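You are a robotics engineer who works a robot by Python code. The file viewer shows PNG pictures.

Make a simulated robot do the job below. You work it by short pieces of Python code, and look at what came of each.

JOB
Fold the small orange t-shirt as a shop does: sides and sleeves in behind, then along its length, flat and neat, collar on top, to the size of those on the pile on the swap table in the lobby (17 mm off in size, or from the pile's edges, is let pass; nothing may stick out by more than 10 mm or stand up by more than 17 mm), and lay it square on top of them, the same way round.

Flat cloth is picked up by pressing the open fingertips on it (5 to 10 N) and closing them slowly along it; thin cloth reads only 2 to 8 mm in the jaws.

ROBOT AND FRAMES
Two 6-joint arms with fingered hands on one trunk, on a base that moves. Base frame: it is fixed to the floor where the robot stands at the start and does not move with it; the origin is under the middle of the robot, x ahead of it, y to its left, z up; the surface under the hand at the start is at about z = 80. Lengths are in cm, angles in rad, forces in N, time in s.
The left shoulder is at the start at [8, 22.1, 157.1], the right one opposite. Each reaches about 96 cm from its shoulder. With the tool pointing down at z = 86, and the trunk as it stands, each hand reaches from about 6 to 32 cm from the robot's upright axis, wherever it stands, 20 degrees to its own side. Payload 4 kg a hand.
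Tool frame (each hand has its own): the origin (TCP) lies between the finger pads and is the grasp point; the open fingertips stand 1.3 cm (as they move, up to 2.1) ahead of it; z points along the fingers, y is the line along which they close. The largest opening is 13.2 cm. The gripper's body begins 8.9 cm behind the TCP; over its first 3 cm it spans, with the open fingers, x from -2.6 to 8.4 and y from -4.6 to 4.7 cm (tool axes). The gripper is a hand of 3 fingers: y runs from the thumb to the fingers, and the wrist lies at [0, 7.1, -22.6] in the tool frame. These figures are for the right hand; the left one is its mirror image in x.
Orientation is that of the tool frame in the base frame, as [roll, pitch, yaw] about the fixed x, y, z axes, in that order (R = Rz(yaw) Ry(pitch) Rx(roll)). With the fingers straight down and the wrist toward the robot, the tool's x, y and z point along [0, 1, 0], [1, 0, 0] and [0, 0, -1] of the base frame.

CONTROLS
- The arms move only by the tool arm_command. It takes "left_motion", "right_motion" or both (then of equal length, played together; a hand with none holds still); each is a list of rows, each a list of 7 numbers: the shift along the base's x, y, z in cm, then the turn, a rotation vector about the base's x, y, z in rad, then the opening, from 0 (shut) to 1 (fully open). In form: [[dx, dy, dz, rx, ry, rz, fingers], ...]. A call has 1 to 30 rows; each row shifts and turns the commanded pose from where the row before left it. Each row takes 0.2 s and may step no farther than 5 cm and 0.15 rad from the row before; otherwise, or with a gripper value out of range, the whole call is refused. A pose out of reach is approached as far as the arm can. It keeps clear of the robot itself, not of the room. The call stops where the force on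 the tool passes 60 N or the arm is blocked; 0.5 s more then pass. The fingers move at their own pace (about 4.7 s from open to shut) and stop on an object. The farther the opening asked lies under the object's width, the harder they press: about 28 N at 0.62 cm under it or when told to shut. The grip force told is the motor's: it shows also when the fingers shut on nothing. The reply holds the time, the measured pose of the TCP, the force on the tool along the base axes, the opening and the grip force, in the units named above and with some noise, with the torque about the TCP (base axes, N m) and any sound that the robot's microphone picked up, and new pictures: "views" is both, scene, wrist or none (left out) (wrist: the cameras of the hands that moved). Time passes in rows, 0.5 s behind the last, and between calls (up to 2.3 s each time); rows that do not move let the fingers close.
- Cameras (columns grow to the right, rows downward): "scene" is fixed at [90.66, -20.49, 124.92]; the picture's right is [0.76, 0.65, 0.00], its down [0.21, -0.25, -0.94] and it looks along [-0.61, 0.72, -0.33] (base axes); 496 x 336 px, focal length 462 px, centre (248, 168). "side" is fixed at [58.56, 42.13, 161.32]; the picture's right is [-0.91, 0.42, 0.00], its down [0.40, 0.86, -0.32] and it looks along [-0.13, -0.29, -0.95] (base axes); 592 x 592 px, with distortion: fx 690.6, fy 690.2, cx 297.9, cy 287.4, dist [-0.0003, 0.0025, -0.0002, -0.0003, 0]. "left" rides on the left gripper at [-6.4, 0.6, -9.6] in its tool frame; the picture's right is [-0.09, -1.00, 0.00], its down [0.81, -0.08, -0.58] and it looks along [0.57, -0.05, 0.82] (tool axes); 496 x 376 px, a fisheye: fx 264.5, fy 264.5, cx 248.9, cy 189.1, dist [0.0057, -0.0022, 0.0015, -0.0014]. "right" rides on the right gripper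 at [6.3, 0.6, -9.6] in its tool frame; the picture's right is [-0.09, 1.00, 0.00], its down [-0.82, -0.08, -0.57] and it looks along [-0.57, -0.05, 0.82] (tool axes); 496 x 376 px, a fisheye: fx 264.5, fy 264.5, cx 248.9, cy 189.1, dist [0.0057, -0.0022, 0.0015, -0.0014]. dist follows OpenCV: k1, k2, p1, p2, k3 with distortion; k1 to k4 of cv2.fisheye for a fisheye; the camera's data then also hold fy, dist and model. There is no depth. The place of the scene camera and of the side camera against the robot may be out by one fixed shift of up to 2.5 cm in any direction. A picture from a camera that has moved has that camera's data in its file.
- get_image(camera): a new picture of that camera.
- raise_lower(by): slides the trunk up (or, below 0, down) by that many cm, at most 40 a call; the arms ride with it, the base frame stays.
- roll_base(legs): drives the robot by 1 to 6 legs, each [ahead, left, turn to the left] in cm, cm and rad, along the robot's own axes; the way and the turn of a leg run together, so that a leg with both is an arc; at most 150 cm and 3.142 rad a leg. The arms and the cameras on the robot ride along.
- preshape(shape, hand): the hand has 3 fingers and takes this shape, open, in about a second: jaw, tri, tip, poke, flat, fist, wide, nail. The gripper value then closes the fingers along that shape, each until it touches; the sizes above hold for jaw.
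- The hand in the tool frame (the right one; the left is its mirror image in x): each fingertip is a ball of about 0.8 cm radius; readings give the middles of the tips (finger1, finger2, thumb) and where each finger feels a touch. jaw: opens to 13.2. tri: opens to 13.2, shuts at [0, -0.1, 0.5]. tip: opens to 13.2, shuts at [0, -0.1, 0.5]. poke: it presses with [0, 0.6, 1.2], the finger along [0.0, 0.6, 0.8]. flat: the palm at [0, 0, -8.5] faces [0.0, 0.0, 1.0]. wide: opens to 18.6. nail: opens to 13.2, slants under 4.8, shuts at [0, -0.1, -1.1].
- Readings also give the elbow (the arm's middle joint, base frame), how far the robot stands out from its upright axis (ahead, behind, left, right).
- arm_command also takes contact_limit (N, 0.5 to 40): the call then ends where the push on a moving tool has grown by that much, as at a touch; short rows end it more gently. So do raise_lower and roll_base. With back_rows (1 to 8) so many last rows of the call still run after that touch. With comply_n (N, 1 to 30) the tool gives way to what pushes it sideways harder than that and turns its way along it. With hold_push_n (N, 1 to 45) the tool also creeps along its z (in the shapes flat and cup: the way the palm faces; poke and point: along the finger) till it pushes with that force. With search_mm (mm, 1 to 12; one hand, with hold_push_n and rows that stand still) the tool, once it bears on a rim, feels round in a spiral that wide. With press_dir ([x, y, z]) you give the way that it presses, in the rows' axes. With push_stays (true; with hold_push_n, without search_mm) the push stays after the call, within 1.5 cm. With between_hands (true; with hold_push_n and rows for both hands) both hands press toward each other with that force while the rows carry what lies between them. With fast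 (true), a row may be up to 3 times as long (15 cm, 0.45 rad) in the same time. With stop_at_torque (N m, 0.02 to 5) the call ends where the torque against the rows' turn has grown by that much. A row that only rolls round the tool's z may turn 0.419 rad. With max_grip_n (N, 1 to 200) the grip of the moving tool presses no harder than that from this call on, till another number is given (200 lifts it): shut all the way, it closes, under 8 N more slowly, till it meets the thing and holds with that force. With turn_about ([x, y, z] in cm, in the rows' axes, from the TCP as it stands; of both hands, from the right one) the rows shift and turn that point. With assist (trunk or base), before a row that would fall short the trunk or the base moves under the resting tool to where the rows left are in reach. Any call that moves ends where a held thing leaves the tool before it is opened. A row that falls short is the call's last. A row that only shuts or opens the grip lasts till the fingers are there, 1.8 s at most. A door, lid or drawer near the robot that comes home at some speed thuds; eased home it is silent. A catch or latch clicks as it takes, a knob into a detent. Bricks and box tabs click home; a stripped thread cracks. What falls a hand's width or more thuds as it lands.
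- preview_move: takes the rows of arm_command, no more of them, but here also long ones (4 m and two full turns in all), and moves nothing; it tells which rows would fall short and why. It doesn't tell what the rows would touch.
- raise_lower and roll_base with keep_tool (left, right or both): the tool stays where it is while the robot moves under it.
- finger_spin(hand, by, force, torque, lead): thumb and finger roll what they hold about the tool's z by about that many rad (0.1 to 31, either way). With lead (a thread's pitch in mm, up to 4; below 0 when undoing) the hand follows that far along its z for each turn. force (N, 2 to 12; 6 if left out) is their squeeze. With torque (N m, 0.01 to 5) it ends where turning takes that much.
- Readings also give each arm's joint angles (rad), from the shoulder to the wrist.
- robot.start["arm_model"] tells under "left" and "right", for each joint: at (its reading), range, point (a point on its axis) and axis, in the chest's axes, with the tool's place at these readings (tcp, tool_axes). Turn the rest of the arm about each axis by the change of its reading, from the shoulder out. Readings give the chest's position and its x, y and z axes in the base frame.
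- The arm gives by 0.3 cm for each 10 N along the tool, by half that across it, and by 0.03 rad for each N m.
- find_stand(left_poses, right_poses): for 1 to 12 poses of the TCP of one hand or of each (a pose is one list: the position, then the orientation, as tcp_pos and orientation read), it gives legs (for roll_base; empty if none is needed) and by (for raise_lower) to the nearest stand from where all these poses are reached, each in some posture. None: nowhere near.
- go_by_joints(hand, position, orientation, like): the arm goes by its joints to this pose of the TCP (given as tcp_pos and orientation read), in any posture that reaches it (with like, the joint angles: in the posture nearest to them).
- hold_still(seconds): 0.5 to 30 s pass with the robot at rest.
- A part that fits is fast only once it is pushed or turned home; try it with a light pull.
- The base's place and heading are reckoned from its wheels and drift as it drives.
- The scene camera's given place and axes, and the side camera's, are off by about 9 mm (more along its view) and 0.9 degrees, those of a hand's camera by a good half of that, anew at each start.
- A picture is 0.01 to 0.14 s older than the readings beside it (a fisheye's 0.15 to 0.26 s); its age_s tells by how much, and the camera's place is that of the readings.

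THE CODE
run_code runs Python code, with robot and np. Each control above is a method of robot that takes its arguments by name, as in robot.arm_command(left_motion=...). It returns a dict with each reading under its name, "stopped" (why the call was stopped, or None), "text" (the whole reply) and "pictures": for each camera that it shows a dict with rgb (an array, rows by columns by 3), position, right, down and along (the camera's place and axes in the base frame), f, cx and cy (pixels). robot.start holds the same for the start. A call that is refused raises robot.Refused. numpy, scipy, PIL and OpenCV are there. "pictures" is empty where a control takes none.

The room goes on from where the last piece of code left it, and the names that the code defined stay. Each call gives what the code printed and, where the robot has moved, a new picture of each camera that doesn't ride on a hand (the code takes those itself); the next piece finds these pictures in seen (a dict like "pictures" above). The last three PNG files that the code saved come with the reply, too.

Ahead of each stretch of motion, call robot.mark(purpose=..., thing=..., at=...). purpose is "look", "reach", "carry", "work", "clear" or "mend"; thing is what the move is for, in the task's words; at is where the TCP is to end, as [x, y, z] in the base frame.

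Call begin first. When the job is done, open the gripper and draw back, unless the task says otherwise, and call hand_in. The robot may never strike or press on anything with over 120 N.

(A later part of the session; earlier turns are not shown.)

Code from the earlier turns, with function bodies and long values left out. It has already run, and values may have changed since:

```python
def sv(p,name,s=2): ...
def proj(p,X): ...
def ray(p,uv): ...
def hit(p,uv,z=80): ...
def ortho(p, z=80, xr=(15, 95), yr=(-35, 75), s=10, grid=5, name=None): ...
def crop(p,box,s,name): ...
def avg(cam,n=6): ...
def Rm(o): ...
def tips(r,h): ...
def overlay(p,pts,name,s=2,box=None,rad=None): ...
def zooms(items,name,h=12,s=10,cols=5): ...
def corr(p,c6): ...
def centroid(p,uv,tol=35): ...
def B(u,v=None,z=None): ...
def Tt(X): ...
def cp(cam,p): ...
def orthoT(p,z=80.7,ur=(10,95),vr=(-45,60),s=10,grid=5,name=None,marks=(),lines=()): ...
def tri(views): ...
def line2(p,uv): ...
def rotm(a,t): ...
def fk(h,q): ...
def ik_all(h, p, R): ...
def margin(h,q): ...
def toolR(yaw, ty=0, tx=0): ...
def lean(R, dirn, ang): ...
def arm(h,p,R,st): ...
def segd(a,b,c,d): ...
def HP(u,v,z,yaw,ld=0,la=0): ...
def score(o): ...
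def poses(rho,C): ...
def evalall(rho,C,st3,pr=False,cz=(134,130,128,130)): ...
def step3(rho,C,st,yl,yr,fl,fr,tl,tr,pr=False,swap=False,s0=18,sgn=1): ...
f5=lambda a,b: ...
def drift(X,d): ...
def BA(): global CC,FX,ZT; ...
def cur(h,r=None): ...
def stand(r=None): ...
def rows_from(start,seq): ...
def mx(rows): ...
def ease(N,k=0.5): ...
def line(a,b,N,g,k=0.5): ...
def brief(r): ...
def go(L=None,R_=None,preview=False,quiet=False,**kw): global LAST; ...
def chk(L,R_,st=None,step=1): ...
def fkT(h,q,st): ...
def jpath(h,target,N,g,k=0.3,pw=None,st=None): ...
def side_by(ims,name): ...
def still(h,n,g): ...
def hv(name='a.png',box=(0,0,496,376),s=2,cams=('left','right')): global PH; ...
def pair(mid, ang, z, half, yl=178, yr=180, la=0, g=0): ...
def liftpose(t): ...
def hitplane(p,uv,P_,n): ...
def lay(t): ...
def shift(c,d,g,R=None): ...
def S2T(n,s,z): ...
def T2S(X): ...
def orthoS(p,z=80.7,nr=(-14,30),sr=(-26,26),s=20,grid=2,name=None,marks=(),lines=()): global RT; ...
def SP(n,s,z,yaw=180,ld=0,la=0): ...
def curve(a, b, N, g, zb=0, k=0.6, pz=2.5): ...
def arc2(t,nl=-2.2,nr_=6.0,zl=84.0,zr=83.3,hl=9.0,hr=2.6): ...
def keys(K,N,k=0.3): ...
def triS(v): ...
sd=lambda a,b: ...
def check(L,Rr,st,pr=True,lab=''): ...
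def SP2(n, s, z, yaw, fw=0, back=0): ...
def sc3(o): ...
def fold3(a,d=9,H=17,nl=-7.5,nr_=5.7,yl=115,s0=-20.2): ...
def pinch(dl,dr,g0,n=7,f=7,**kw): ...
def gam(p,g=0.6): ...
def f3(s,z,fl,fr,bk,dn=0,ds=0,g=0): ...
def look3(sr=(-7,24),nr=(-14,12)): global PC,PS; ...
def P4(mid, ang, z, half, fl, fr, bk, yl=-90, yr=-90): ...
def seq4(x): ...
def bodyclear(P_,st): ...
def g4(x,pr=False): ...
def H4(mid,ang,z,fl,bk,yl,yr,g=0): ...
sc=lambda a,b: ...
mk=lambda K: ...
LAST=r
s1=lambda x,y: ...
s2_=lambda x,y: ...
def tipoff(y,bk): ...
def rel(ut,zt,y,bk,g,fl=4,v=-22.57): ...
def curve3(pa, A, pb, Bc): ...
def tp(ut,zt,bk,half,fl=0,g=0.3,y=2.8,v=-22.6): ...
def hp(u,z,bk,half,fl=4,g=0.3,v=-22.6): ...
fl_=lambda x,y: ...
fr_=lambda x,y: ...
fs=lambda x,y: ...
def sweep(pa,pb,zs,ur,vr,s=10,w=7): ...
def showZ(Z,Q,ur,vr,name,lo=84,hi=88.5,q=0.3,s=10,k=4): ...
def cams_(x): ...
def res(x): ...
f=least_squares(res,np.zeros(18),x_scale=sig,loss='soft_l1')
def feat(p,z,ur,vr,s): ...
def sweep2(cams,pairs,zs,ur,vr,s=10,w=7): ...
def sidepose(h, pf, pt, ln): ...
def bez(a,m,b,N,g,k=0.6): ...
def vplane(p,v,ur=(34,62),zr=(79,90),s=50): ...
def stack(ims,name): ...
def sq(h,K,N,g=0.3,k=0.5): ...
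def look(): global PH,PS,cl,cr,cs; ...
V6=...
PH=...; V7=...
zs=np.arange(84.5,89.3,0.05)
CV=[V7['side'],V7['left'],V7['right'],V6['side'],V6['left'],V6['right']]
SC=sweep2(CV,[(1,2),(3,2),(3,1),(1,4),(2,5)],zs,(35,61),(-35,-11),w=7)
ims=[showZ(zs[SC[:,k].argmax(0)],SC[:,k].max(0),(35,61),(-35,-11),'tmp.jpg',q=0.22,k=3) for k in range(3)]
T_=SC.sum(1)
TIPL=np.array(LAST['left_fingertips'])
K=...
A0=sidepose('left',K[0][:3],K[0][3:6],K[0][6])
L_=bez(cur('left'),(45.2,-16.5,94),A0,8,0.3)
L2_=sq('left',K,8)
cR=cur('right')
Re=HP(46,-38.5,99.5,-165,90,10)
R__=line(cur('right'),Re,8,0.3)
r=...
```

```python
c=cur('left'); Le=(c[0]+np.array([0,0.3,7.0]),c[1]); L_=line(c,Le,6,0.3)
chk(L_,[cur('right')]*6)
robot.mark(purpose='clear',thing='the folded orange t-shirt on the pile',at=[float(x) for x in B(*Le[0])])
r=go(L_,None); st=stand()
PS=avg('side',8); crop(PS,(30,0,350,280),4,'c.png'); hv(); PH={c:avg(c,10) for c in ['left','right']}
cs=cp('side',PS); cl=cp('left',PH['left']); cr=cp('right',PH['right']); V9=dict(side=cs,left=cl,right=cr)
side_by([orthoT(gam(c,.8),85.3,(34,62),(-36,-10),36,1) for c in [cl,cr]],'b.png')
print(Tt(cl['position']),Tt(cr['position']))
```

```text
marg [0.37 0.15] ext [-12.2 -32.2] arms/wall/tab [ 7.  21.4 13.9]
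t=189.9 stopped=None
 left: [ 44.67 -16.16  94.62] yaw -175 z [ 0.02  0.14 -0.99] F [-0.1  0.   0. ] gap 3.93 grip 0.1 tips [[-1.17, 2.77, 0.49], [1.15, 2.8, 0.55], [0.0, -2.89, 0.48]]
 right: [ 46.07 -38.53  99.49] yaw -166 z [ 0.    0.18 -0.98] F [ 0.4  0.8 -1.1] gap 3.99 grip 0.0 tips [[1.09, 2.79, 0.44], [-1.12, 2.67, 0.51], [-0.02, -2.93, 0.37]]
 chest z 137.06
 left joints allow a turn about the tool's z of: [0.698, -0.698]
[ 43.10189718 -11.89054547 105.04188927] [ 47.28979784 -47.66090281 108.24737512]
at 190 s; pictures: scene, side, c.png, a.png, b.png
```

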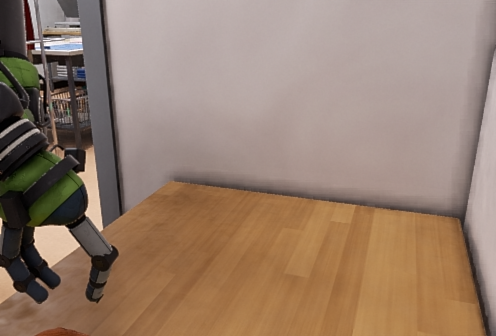

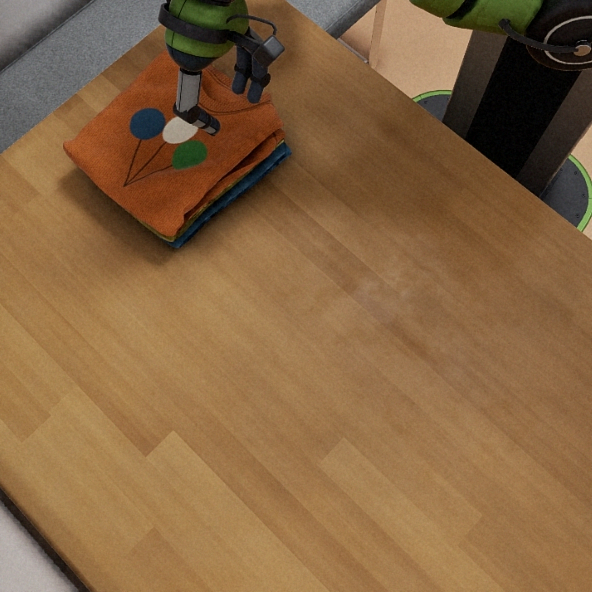

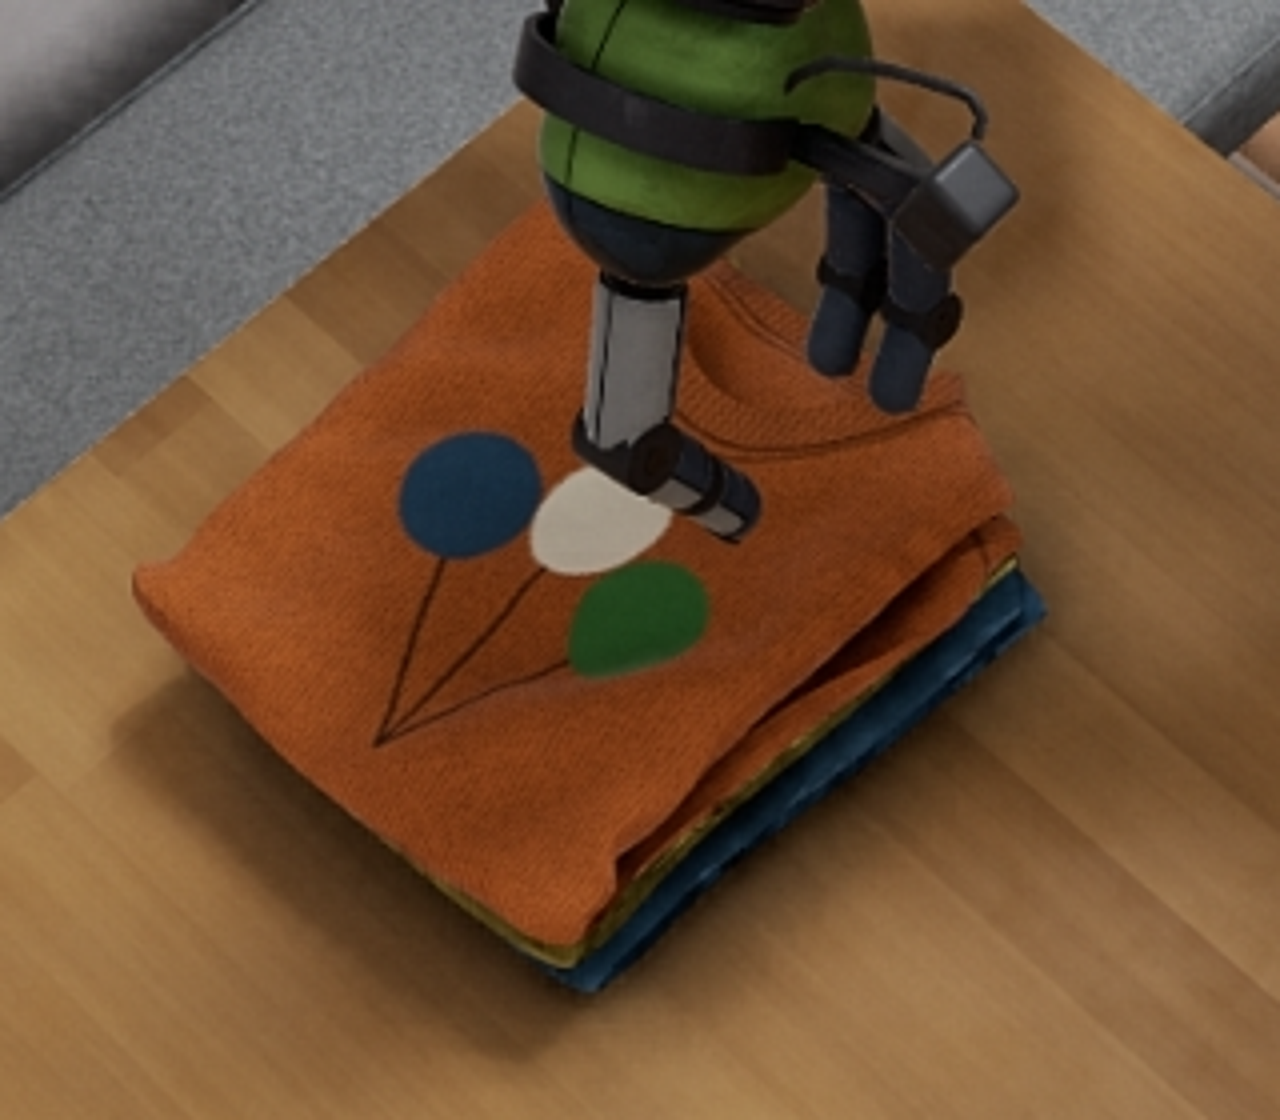

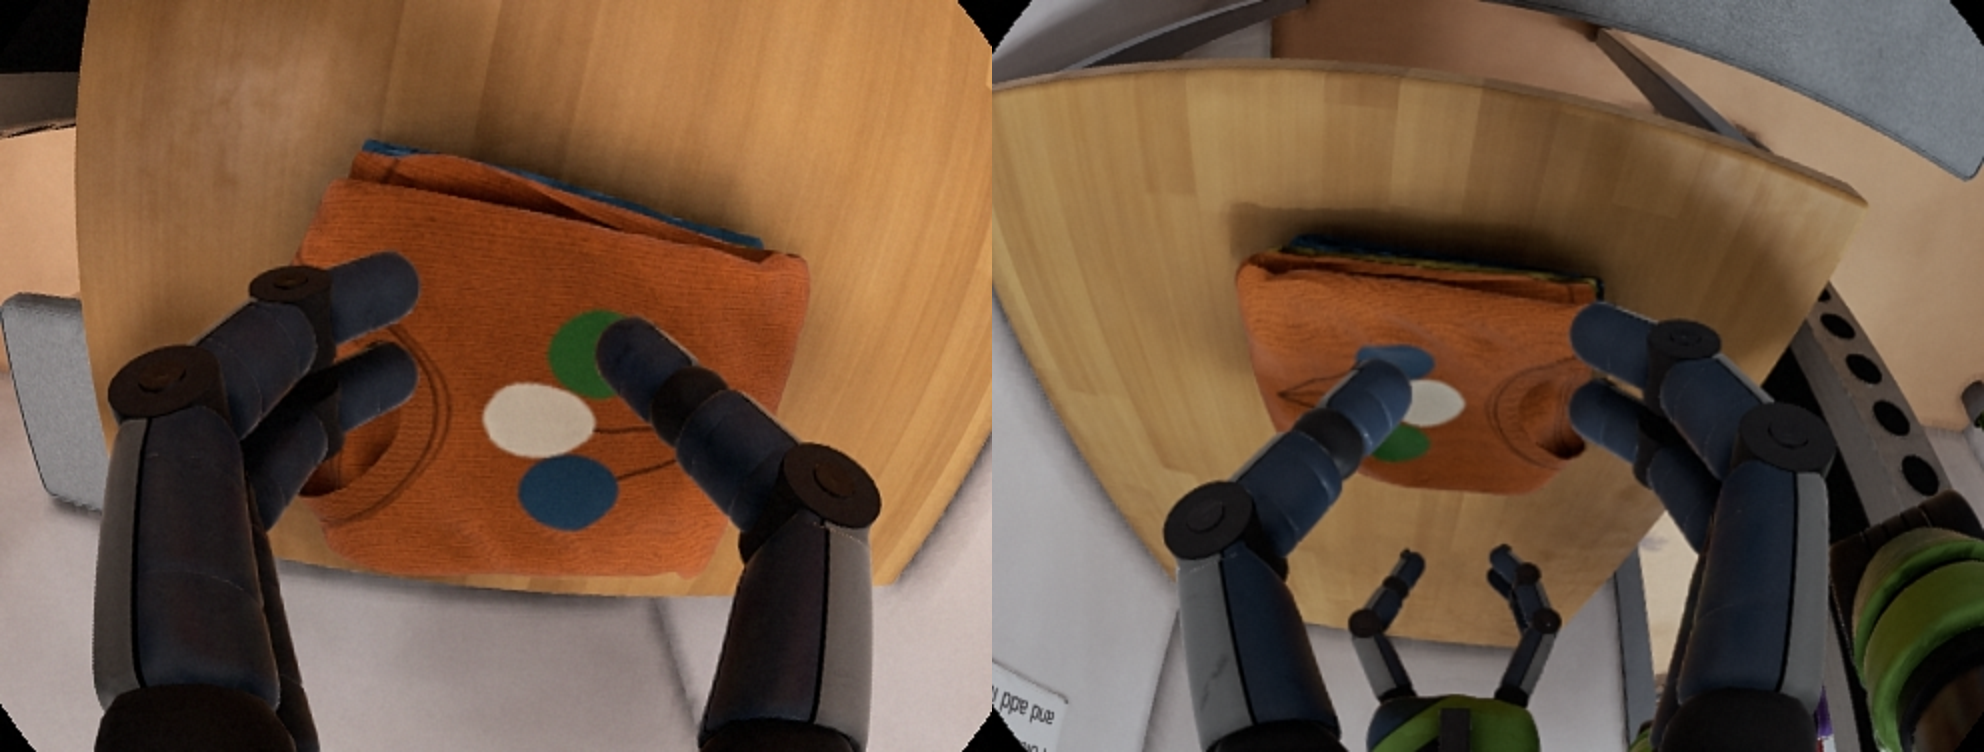

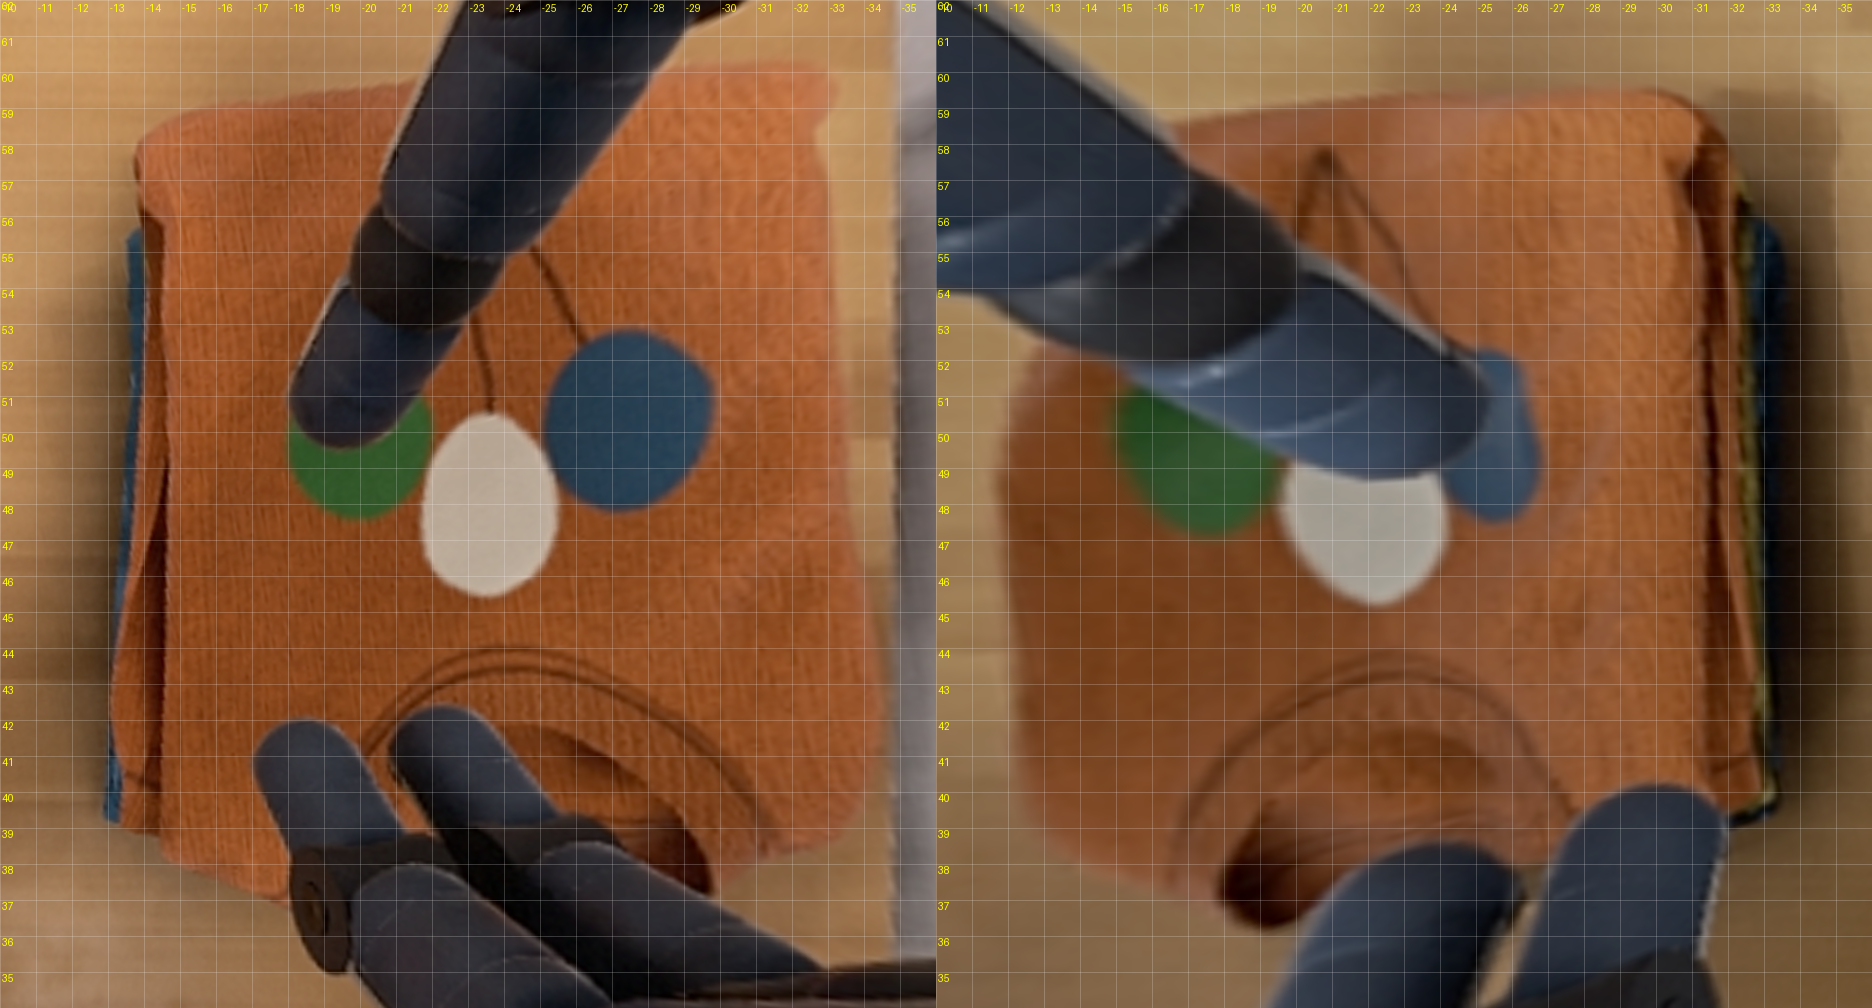

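```python
# finger link direction from the left hand's knuckles, seen by the side and right cameras
crop(gam(V9['right'],.7),(160,250,310,376),6,'a.png')
def fpose(u,v,z,la,y=3.75,yaw=90):
    R=HP(0,0,0,yaw,-90,la)[1]; return (np.array([u,v,z])-R@np.array([0,y,0.5]),R)
cR=cur('right')
for la in [25,32,38,45]:
    for yaw in [90,100]:
        for v,z in [(-11.5,87),(-16,85.6)]:
            P_=fpose(43.6,v,z,la,yaw=yaw); check(P_,cR,st,lab=f'{la} {yaw} {v}')
P_=fpose(43.6,-16,85.6,38); print(P_[0],P_[0]+P_[1]@np.array([0,-3.8,0.4]),P_[0]+P_[1]@np.array([-6.4,0.6,-9.6]),bodyclear([P_,cR],st))
```

```text
25 90 -11.5 marg 0.75 0.15 ext -18.3 -32.2 arms 19.6 wall 21.4 tab 13.9 [-0.63  0.17  1.67  0.99 -1.26  2.05] [ 0.81  0.14  2.18  0.7  -1.85  2.64]
25 90 -16 marg 0.85 0.15 ext -15.6 -32.2 arms 17.2 wall 21.4 tab 13.9 [-0.72  0.23  1.55  0.97 -1.16  2.05] [ 0.81  0.14  2.18  0.7  -1.85  2.64]
25 100 -11.5 marg 0.79 0.15 ext -18.7 -32.2 arms 20.2 wall 21.4 tab 13.9 [-0.64  0.16  1.69  0.92 -1.16  2.22] [ 0.81  0.14  2.18  0.7  -1.85  2.64]
25 100 -16 marg 0.78 0.15 ext -16.0 -32.2 arms 17.2 wall 21.4 tab 13.9 [-0.73  0.22  1.57  0.9  -1.06  2.22] [ 0.81  0.14  2.18  0.7  -1.85  2.64]
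32 90 -11.5 marg 0.78 0.15 ext -18.1 -32.2 arms 20.6 wall 21.4 tab 13.9 [-0.59  0.14  1.66  1.14 -1.23  1.95] [ 0.81  0.14  2.18  0.7  -1.85  2.64]
32 90 -16 marg 0.88 0.15 ext -15.6 -32.2 arms 17.9 wall 21.4 tab 13.9 [-0.68  0.19  1.55  1.13 -1.13  1.94] [ 0.81  0.14  2.18  0.7  -1.85  2.64]
32 100 -11.5 marg 0.88 0.15 ext -18.6 -32.2 arms 21.2 wall 21.4 tab 13.8 [-0.59  0.12  1.68  1.08 -1.12  2.12] [ 0.81  0.14  2.18  0.7  -1.85  2.64]
32 100 -16 marg 0.89 0.15 ext -16.0 -32.2 arms 17.9 wall 21.4 tab 13.9 [-0.68  0.18  1.57  1.06 -1.02  2.11] [ 0.81  0.14  2.18  0.7  -1.85  2.64]
38 90 -11.5 marg 0.79 0.15 ext -17.7 -32.2 arms 21.5 wall 21.4 tab 13.7 [-0.55  0.11  1.65  1.27 -1.21  1.86] [ 0.81  0.14  2.18  0.7  -1.85  2.64]
38 90 -16 marg 0.90 0.15 ext -15.3 -32.2 arms 18.1 wall 21.4 tab 13.5 [-0.64  0.17  1.54  1.27 -1.11  1.83] [ 0.81  0.14  2.18  0.7  -1.85  2.64]
38 100 -11.5 marg 0.90 0.15 ext -18.1 -32.2 arms 21.6 wall 21.4 tab 13.6 [-0.55  0.1   1.66  1.22 -1.1   2.02] [ 0.81  0.14  2.18  0.7  -1.85  2.64]
38 100 -16 marg 1.00 0.15 ext -15.7 -32.2 arms 18.1 wall 21.4 tab 13.5 [-0.65  0.15  1.56  1.22 -1.    2.  ] [ 0.81  0.14  2.18  0.7  -1.85  2.64]
45 90 -11.5 marg 0.80 0.15 ext -16.9 -32.2 arms 21.6 wall 21.4 tab 13.5 [-0.51  0.09  1.61  1.43 -1.21  1.75] [ 0.81  0.14  2.18  0.7  -1.85  2.64]
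45 90 -16 marg 0.90 0.15 ext -14.6 -32.2 arms 18.4 wall 21.4 tab 12.8 [-0.6   0.14  1.51  1.44 -1.11  1.7 ] [ 0.81  0.14  2.18  0.7  -1.85  2.64]
45 100 -11.5 marg 0.91 0.15 ext -17.3 -32.2 arms 21.9 wall 21.4 tab 13.4 [-0.51  0.08  1.63  1.4  -1.1   1.9 ] [ 0.81  0.14  2.18  0.7  -1.85  2.64]
45 100 -16 marg 1.01 0.15 ext -15.0 -32.2 arms 18.4 wall 21.4 tab 12.7 [-0.61  0.13  1.52  1.4  -0.99  1.86] [ 0.81  0.14  2.18  0.7  -1.85  2.64]
[ 43.6        -18.64720959  88.30273591] [ 43.6        -21.88791504  90.32704521] [ 50.         -12.26405297  95.49824226] 8.063542795580357
at 190 s; pictures: a.png
```

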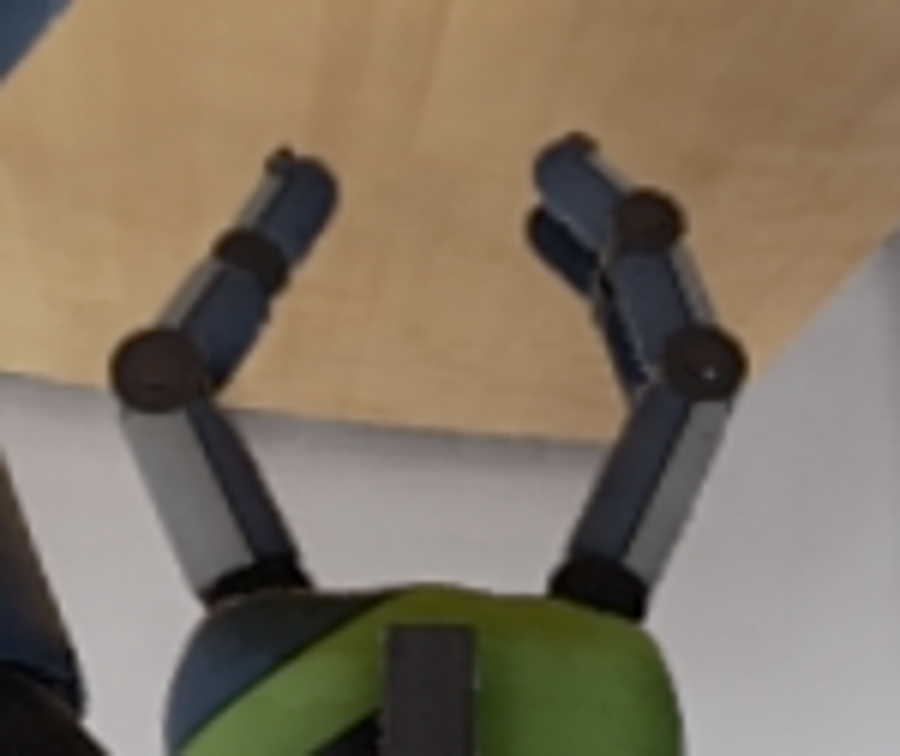

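```python
G=0.55; YF=4.42; LA=27
H0=fpose(43.5,-12.6,88.0,LA,y=YF)
L_=bez(cur('left'),(44,-14.8,95),H0,16,G)
chk(L_,[cur('right')]*16)
for l in L_[::3]+L_[-1:]: print(np.array([l[0]+l[1]@np.array(t) for t in [(1.2,YF,.5),(-1.2,YF,.5),(0,-YF,.4)]]).round(1).tolist())
r=go(L_,None,preview=True)
def look2():
    global PS,PH,cs,cl,cr
    PS=avg('side',6); crop(PS,(30,0,350,280),4,'c.png'); hv()
    cs=cp('side',PS); cl=cp('left',PH['left']); cr=cp('right',PH['right'])
if 'every row is in reach' in r['text']:
    robot.mark(purpose='reach',thing="the lower half's left fold of the orange t-shirt",at=[float(x) for x in B(*H0[0])])
    r=go(L_,None); st=stand(); look2(); V10=dict(side=cs,left=cl,right=cr)
    print(np.array([Tt(t) for t in tips(LAST,'left')]).round(2))
```

```text
marg [-0.09  0.15] ext [-15.7 -32.2] arms/wall/tab [ 8.7 21.4 13.9]
[[40.3, -17.4, 93.8], [40.2, -15.0, 94.1], [49.1, -15.9, 94.4]]
[[39.9, -15.9, 93.6], [40.4, -13.6, 93.8], [48.8, -16.7, 94.6]]
[[39.9, -14.2, 92.8], [41.3, -12.2, 92.8], [47.8, -18.0, 94.5]]
[[40.6, -12.9, 91.2], [42.6, -11.6, 91.1], [46.2, -19.3, 93.9]]
[[41.6, -12.5, 89.3], [43.9, -12.0, 89.3], [44.5, -20.1, 92.9]]
[[42.3, -12.6, 88.0], [44.7, -12.6, 88.0], [43.5, -20.4, 92.1]]
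[[42.3, -12.6, 88.0], [44.7, -12.6, 88.0], [43.5, -20.4, 92.1]]
{'left_motion': (np.float64(0.51), np.float64(0.145))}
left hand would fall short: row 8, 9, 10, 11, 12, 13, 14, 15, 16 (row 8: joint 6 at its end (1 is at the shoulder); short by 0.2 cm and 0.052 rad; another posture of the arm reaches the last pose; with assist the robot looks for a place from which the rows are in reach)
left fingertips at the last pose, as now bent (base frame): [[46.8, 3.1, 88.8], [44.6, 2.2, 88.8], [47.5, -2.1, 91.4]]
at 190 s; pictures: scene, side
```

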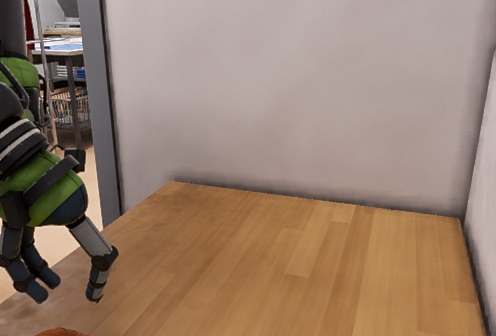

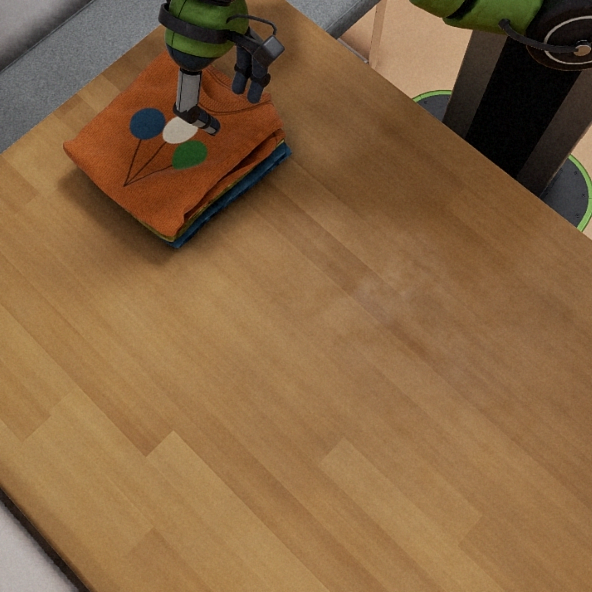

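```python
def tpose(u,v,z,la,y=4.53,yaw=-90):
    R=HP(0,0,0,yaw,-90,la)[1]; return (np.array([u,v,z])-R@np.array([0,-y,0.4]),R)
cR=cur('right'); print(LAST['left_joint angles'])
for la in [20,27,35]:
    for yaw in [-90,-105]:
        for v,z in [(-12.6,88),(-16,85.6)]:
            P_=tpose(43,v,z,la,yaw=yaw); check(P_,cR,st,lab=f'{la} {yaw} {v}')
H0=tpose(43.0,-12.7,88.0,LA)
L_=bez(cur('left'),(44,-14.8,95),H0,16,G)
chk(L_,[cur('right')]*16)
for l in L_[::3]: print(np.array([l[0]+l[1]@np.array(t) for t in [(1.2,YF,.5),(-1.2,YF,.5),(0,-YF,.4),(-6.4,.6,-9.6)]]).round(1).tolist())
r=go(L_,None,preview=True)
```

```text
[-1.061, 0.483, 0.0, 1.529, -0.679, -1.649, -2.356]
20 -90 -12.6 marg -0.14 0.15 ext -13.2 -32.2 arms 14.0 wall 21.4 tab 13.9 [-0.92  0.47  1.44 -0.29 -2.15 -0.92] [ 0.81  0.14  2.18  0.7  -1.85  2.64]
20 -90 -16 marg -0.05 0.15 ext -10.0 -32.2 arms 11.6 wall 21.4 tab 13.9 [-0.96  0.53  1.28 -0.26 -2.05 -0.84] [ 0.81  0.14  2.18  0.7  -1.85  2.64]
20 -105 -12.6 marg -0.04 0.15 ext -15.3 -32.2 arms 13.0 wall 21.4 tab 13.9 [-0.95  0.41  1.54 -0.39 -2.05 -1.14] [ 0.81  0.14  2.18  0.7  -1.85  2.64]
20 -105 -16 marg 0.04 0.15 ext -12.0 -32.2 arms 10.0 wall 21.4 tab 13.9 [-1.    0.46  1.38 -0.37 -1.96 -1.06] [ 0.81  0.14  2.18  0.7  -1.85  2.64]
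27 -90 -12.6 marg -0.09 0.15 ext -15.2 -32.2 arms 14.8 wall 21.4 tab 13.9 [-0.87  0.41  1.54 -0.19 -2.1  -0.91] [ 0.81  0.14  2.18  0.7  -1.85  2.64]
27 -90 -16 marg -0.00 0.15 ext -12.1 -32.2 arms 13.2 wall 21.4 tab 13.9 [-0.92  0.46  1.39 -0.17 -2.01 -0.84] [ 0.81  0.14  2.18  0.7  -1.85  2.64]
27 -105 -12.6 marg 0.01 0.15 ext -17.4 -32.2 arms 14.8 wall 21.4 tab 13.9 [-0.91  0.35  1.63 -0.29 -1.99 -1.13] [ 0.81  0.14  2.18  0.7  -1.85  2.64]
27 -105 -16 marg 0.10 0.15 ext -14.1 -32.2 arms 12.5 wall 21.4 tab 13.9 [-0.96  0.4   1.49 -0.28 -1.91 -1.06] [ 0.81  0.14  2.18  0.7  -1.85  2.64]
35 -90 -12.6 marg -0.03 0.15 ext -17.3 -32.2 arms 15.7 wall 21.4 tab 13.9 [-0.82  0.35  1.63 -0.07 -2.03 -0.91] [ 0.81  0.14  2.18  0.7  -1.85  2.64]
35 -90 -16 marg 0.06 0.15 ext -14.2 -32.2 arms 14.0 wall 21.4 tab 13.9 [-0.87  0.39  1.49 -0.07 -1.94 -0.85] [ 0.81  0.14  2.18  0.7  -1.85  2.64]
35 -105 -12.6 marg 0.09 0.15 ext -19.4 -32.2 arms 16.0 wall 21.4 tab 13.9 [-0.86  0.29  1.72 -0.17 -1.92 -1.12] [ 0.81  0.14  2.18  0.7  -1.85  2.64]
35 -105 -16 marg 0.17 0.15 ext -16.2 -32.2 arms 14.2 wall 21.4 tab 13.9 [-0.91  0.33  1.58 -0.17 -1.84 -1.05] [ 0.81  0.14  2.18  0.7  -1.85  2.64]
marg [-0.09  0.15] ext [-14.5 -32.2] arms/wall/tab [ 8.5 21.4 13.9]
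[[40.4, -17.8, 93.9], [40.1, -15.4, 94.2], [49.0, -15.4, 94.4], [43.1, -11.1, 104.9]]
[[40.7, -18.4, 94.2], [39.8, -16.2, 94.3], [48.5, -14.2, 94.0], [42.1, -10.4, 104.6]]
[[41.4, -19.3, 94.2], [39.9, -17.5, 94.2], [47.4, -12.8, 93.0], [40.5, -10.1, 103.6]]
[[42.6, -20.1, 93.7], [40.4, -19.0, 93.6], [45.7, -12.1, 91.3], [38.7, -10.6, 102.0]]
[[43.6, -20.6, 92.8], [41.2, -20.1, 92.7], [44.0, -12.3, 89.4], [37.3, -11.8, 100.4]]
[[44.2, -20.7, 92.0], [41.8, -20.7, 92.0], [43.0, -12.8, 88.0], [36.6, -12.7, 99.2]]
{'left_motion': (np.float64(0.53), np.float64(0.132))}
left hand would fall short: row 10, 11, 12, 13, 16 (row 10: joint 5 at its end (1 is at the shoulder); short by 0.4 cm and 0.122 rad; the last pose is in reach with the trunk moved by 5.0 cm; with assist the robot looks for a place from which the rows are in reach)
left fingertips at the last pose, as now bent (base frame): [[46.0, -2.8, 91.3], [48.3, -2.0, 91.3], [45.3, 2.3, 88.7]]
at 190 s; pictures: scene, side
```

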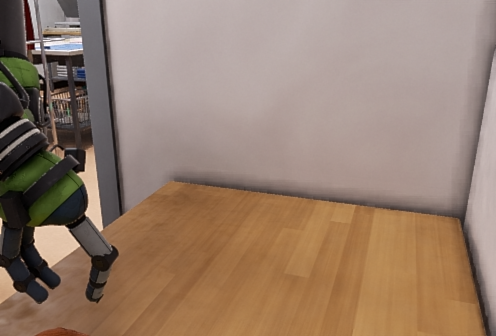

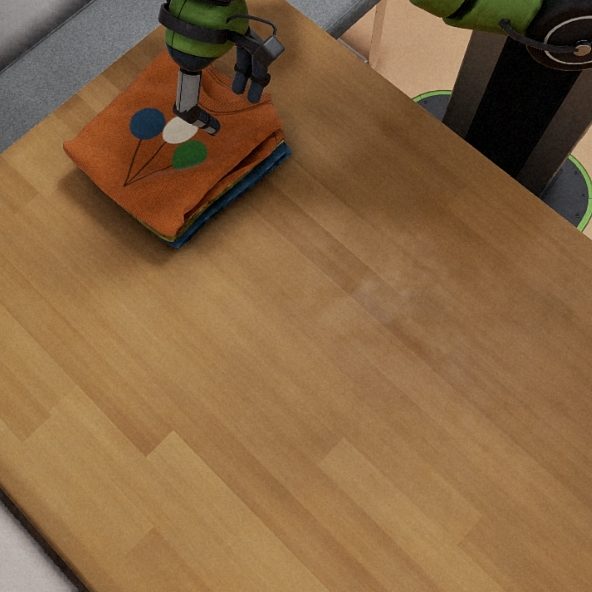

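```python
def tpose(u,v,z,la=28,y=4.53,yaw=-118,ld=-80):
    R=HP(0,0,0,yaw,ld,la)[1]; return (np.array([u,v,z])-R@np.array([0,-y,0.4]),R)
for yaw in [-110,-120,-130]:
    for ld in [-90,-70]:
        for v,z in [(-12.2,89)]:
            P_=tpose(43,v,z,28,yaw=yaw,ld=ld); check(P_,cR,st,lab=f'{yaw} {ld}')
H0=tpose(43.0,-12.7,88.0)
L_=bez(cur('left'),(43.5,-15.3,94),H0,14,G)
chk(L_,[cur('right')]*14)
for l in L_[::3]+L_[-1:]: print(np.array([l[0]+l[1]@np.array(t) for t in [(1.2,YF,.5),(-1.2,YF,.5),(0,-YF,.4),(-6.4,.6,-9.6)]]).round(1).tolist())
r=go(L_,None,preview=True)
```

```text
-110 -90 marg 0.04 0.15 ext -19.0 -32.2 arms 14.9 wall 21.4 tab 13.9 [-0.91  0.32  1.7  -0.3  -1.97 -1.21] [ 0.81  0.14  2.18  0.7  -1.85  2.64]
-110 -70 marg 0.11 0.15 ext -20.5 -32.2 arms 11.7 wall 21.4 tab 13.9 [-0.98  0.26  1.76 -0.45 -1.9  -1.13] [ 0.81  0.14  2.18  0.7  -1.85  2.64]
-120 -90 marg 0.13 0.15 ext -20.5 -32.2 arms 14.2 wall 21.4 tab 13.9 [-0.92  0.27  1.76 -0.34 -1.88 -1.35] [ 0.81  0.14  2.18  0.7  -1.85  2.64]
-120 -70 marg 0.20 0.15 ext -21.7 -32.2 arms 10.7 wall 21.4 tab 13.9 [-1.    0.21  1.81 -0.49 -1.8  -1.26] [ 0.81  0.14  2.18  0.7  -1.85  2.64]
-130 -90 marg 0.23 0.15 ext -21.9 -32.2 arms 13.8 wall 21.4 tab 13.9 [-0.93  0.22  1.82 -0.36 -1.77 -1.48] [ 0.81  0.14  2.18  0.7  -1.85  2.64]
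-130 -70 marg 0.31 0.15 ext -22.8 -32.2 arms 10.2 wall 21.4 tab 13.9 [-1.02  0.16  1.85 -0.53 -1.69 -1.38] [ 0.81  0.14  2.18  0.7  -1.85  2.64]
marg [0.17 0.15] ext [-15.1 -32.2] arms/wall/tab [ 8.6 21.4 13.9]
[[40.4, -17.8, 93.8], [40.1, -15.4, 94.1], [49.0, -15.5, 94.3], [43.1, -11.0, 104.8]]
[[40.2, -18.4, 93.7], [39.5, -16.1, 93.8], [48.3, -14.5, 93.7], [41.7, -10.0, 103.8]]
[[40.1, -19.2, 93.4], [38.7, -17.2, 93.0], [46.8, -13.4, 92.2], [39.3, -9.1, 101.8]]
[[39.9, -19.9, 92.6], [38.1, -18.4, 92.0], [44.9, -12.8, 90.2], [36.6, -9.0, 99.3]]
[[39.7, -20.3, 91.8], [37.7, -19.2, 91.1], [43.3, -12.8, 88.4], [34.5, -9.5, 97.3]]
[[39.7, -20.3, 91.6], [37.6, -19.4, 90.9], [42.9, -12.8, 88.0], [34.1, -9.6, 96.9]]
{'left_motion': (np.float64(0.66), np.float64(0.112))}
every row is in reach
left fingertips at the last pose, as now bent (base frame): [[42.4, -2.9, 90.4], [44.7, -3.1, 91.0], [44.5, 2.2, 88.6]]
at 190 s; pictures: scene, side
```

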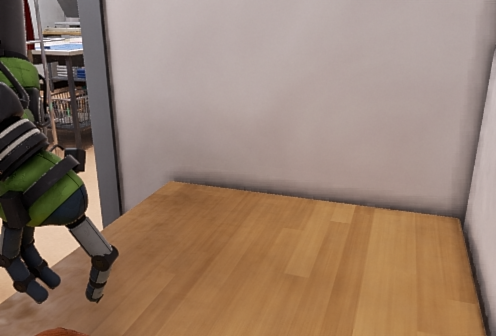

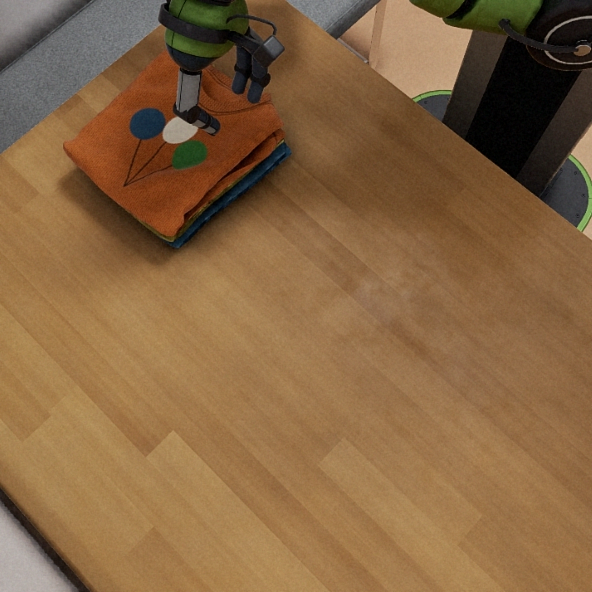

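```python
robot.mark(purpose='reach',thing="the lower half's left fold of the orange t-shirt",at=[float(x) for x in B(*H0[0])])
r=go(L_,None); st=stand(); look2(); V10=dict(side=cs,left=cl,right=cr)
print(np.array([Tt(t) for t in tips(LAST,'left')]).round(2))
crop(gam(PH['left'],.75),(130,40,430,290),5,'b.png')
```

```text
t=193.2 stopped=None
 left: [ 40.8  -16.18  90.1 ] yaw -121 z [ 0.08 -0.46 -0.88] F [-0.7 -0.5 -0.2] gap 7.18 grip 0.1 tips [[-1.13, 4.41, 0.52], [1.13, 4.35, 0.52], [0.03, -4.51, 0.41]]
 right: [ 46.06 -38.54  99.49] yaw -166 z [ 0.    0.18 -0.98] F [ 0.4  1.1 -1. ] gap 3.99 grip 0.1 tips [[1.09, 2.79, 0.44], [-1.12, 2.67, 0.51], [-0.02, -2.93, 0.37]]
 chest z 137.07
 left joints allow a turn about the tool's z of: [1.745, -0.175]
[[ 37.72 -19.46  90.96]
 [ 39.72 -20.31  91.58]
 [ 43.05 -12.81  88.07]]
at 193 s; pictures: scene, side, c.png, a.png, b.png
```

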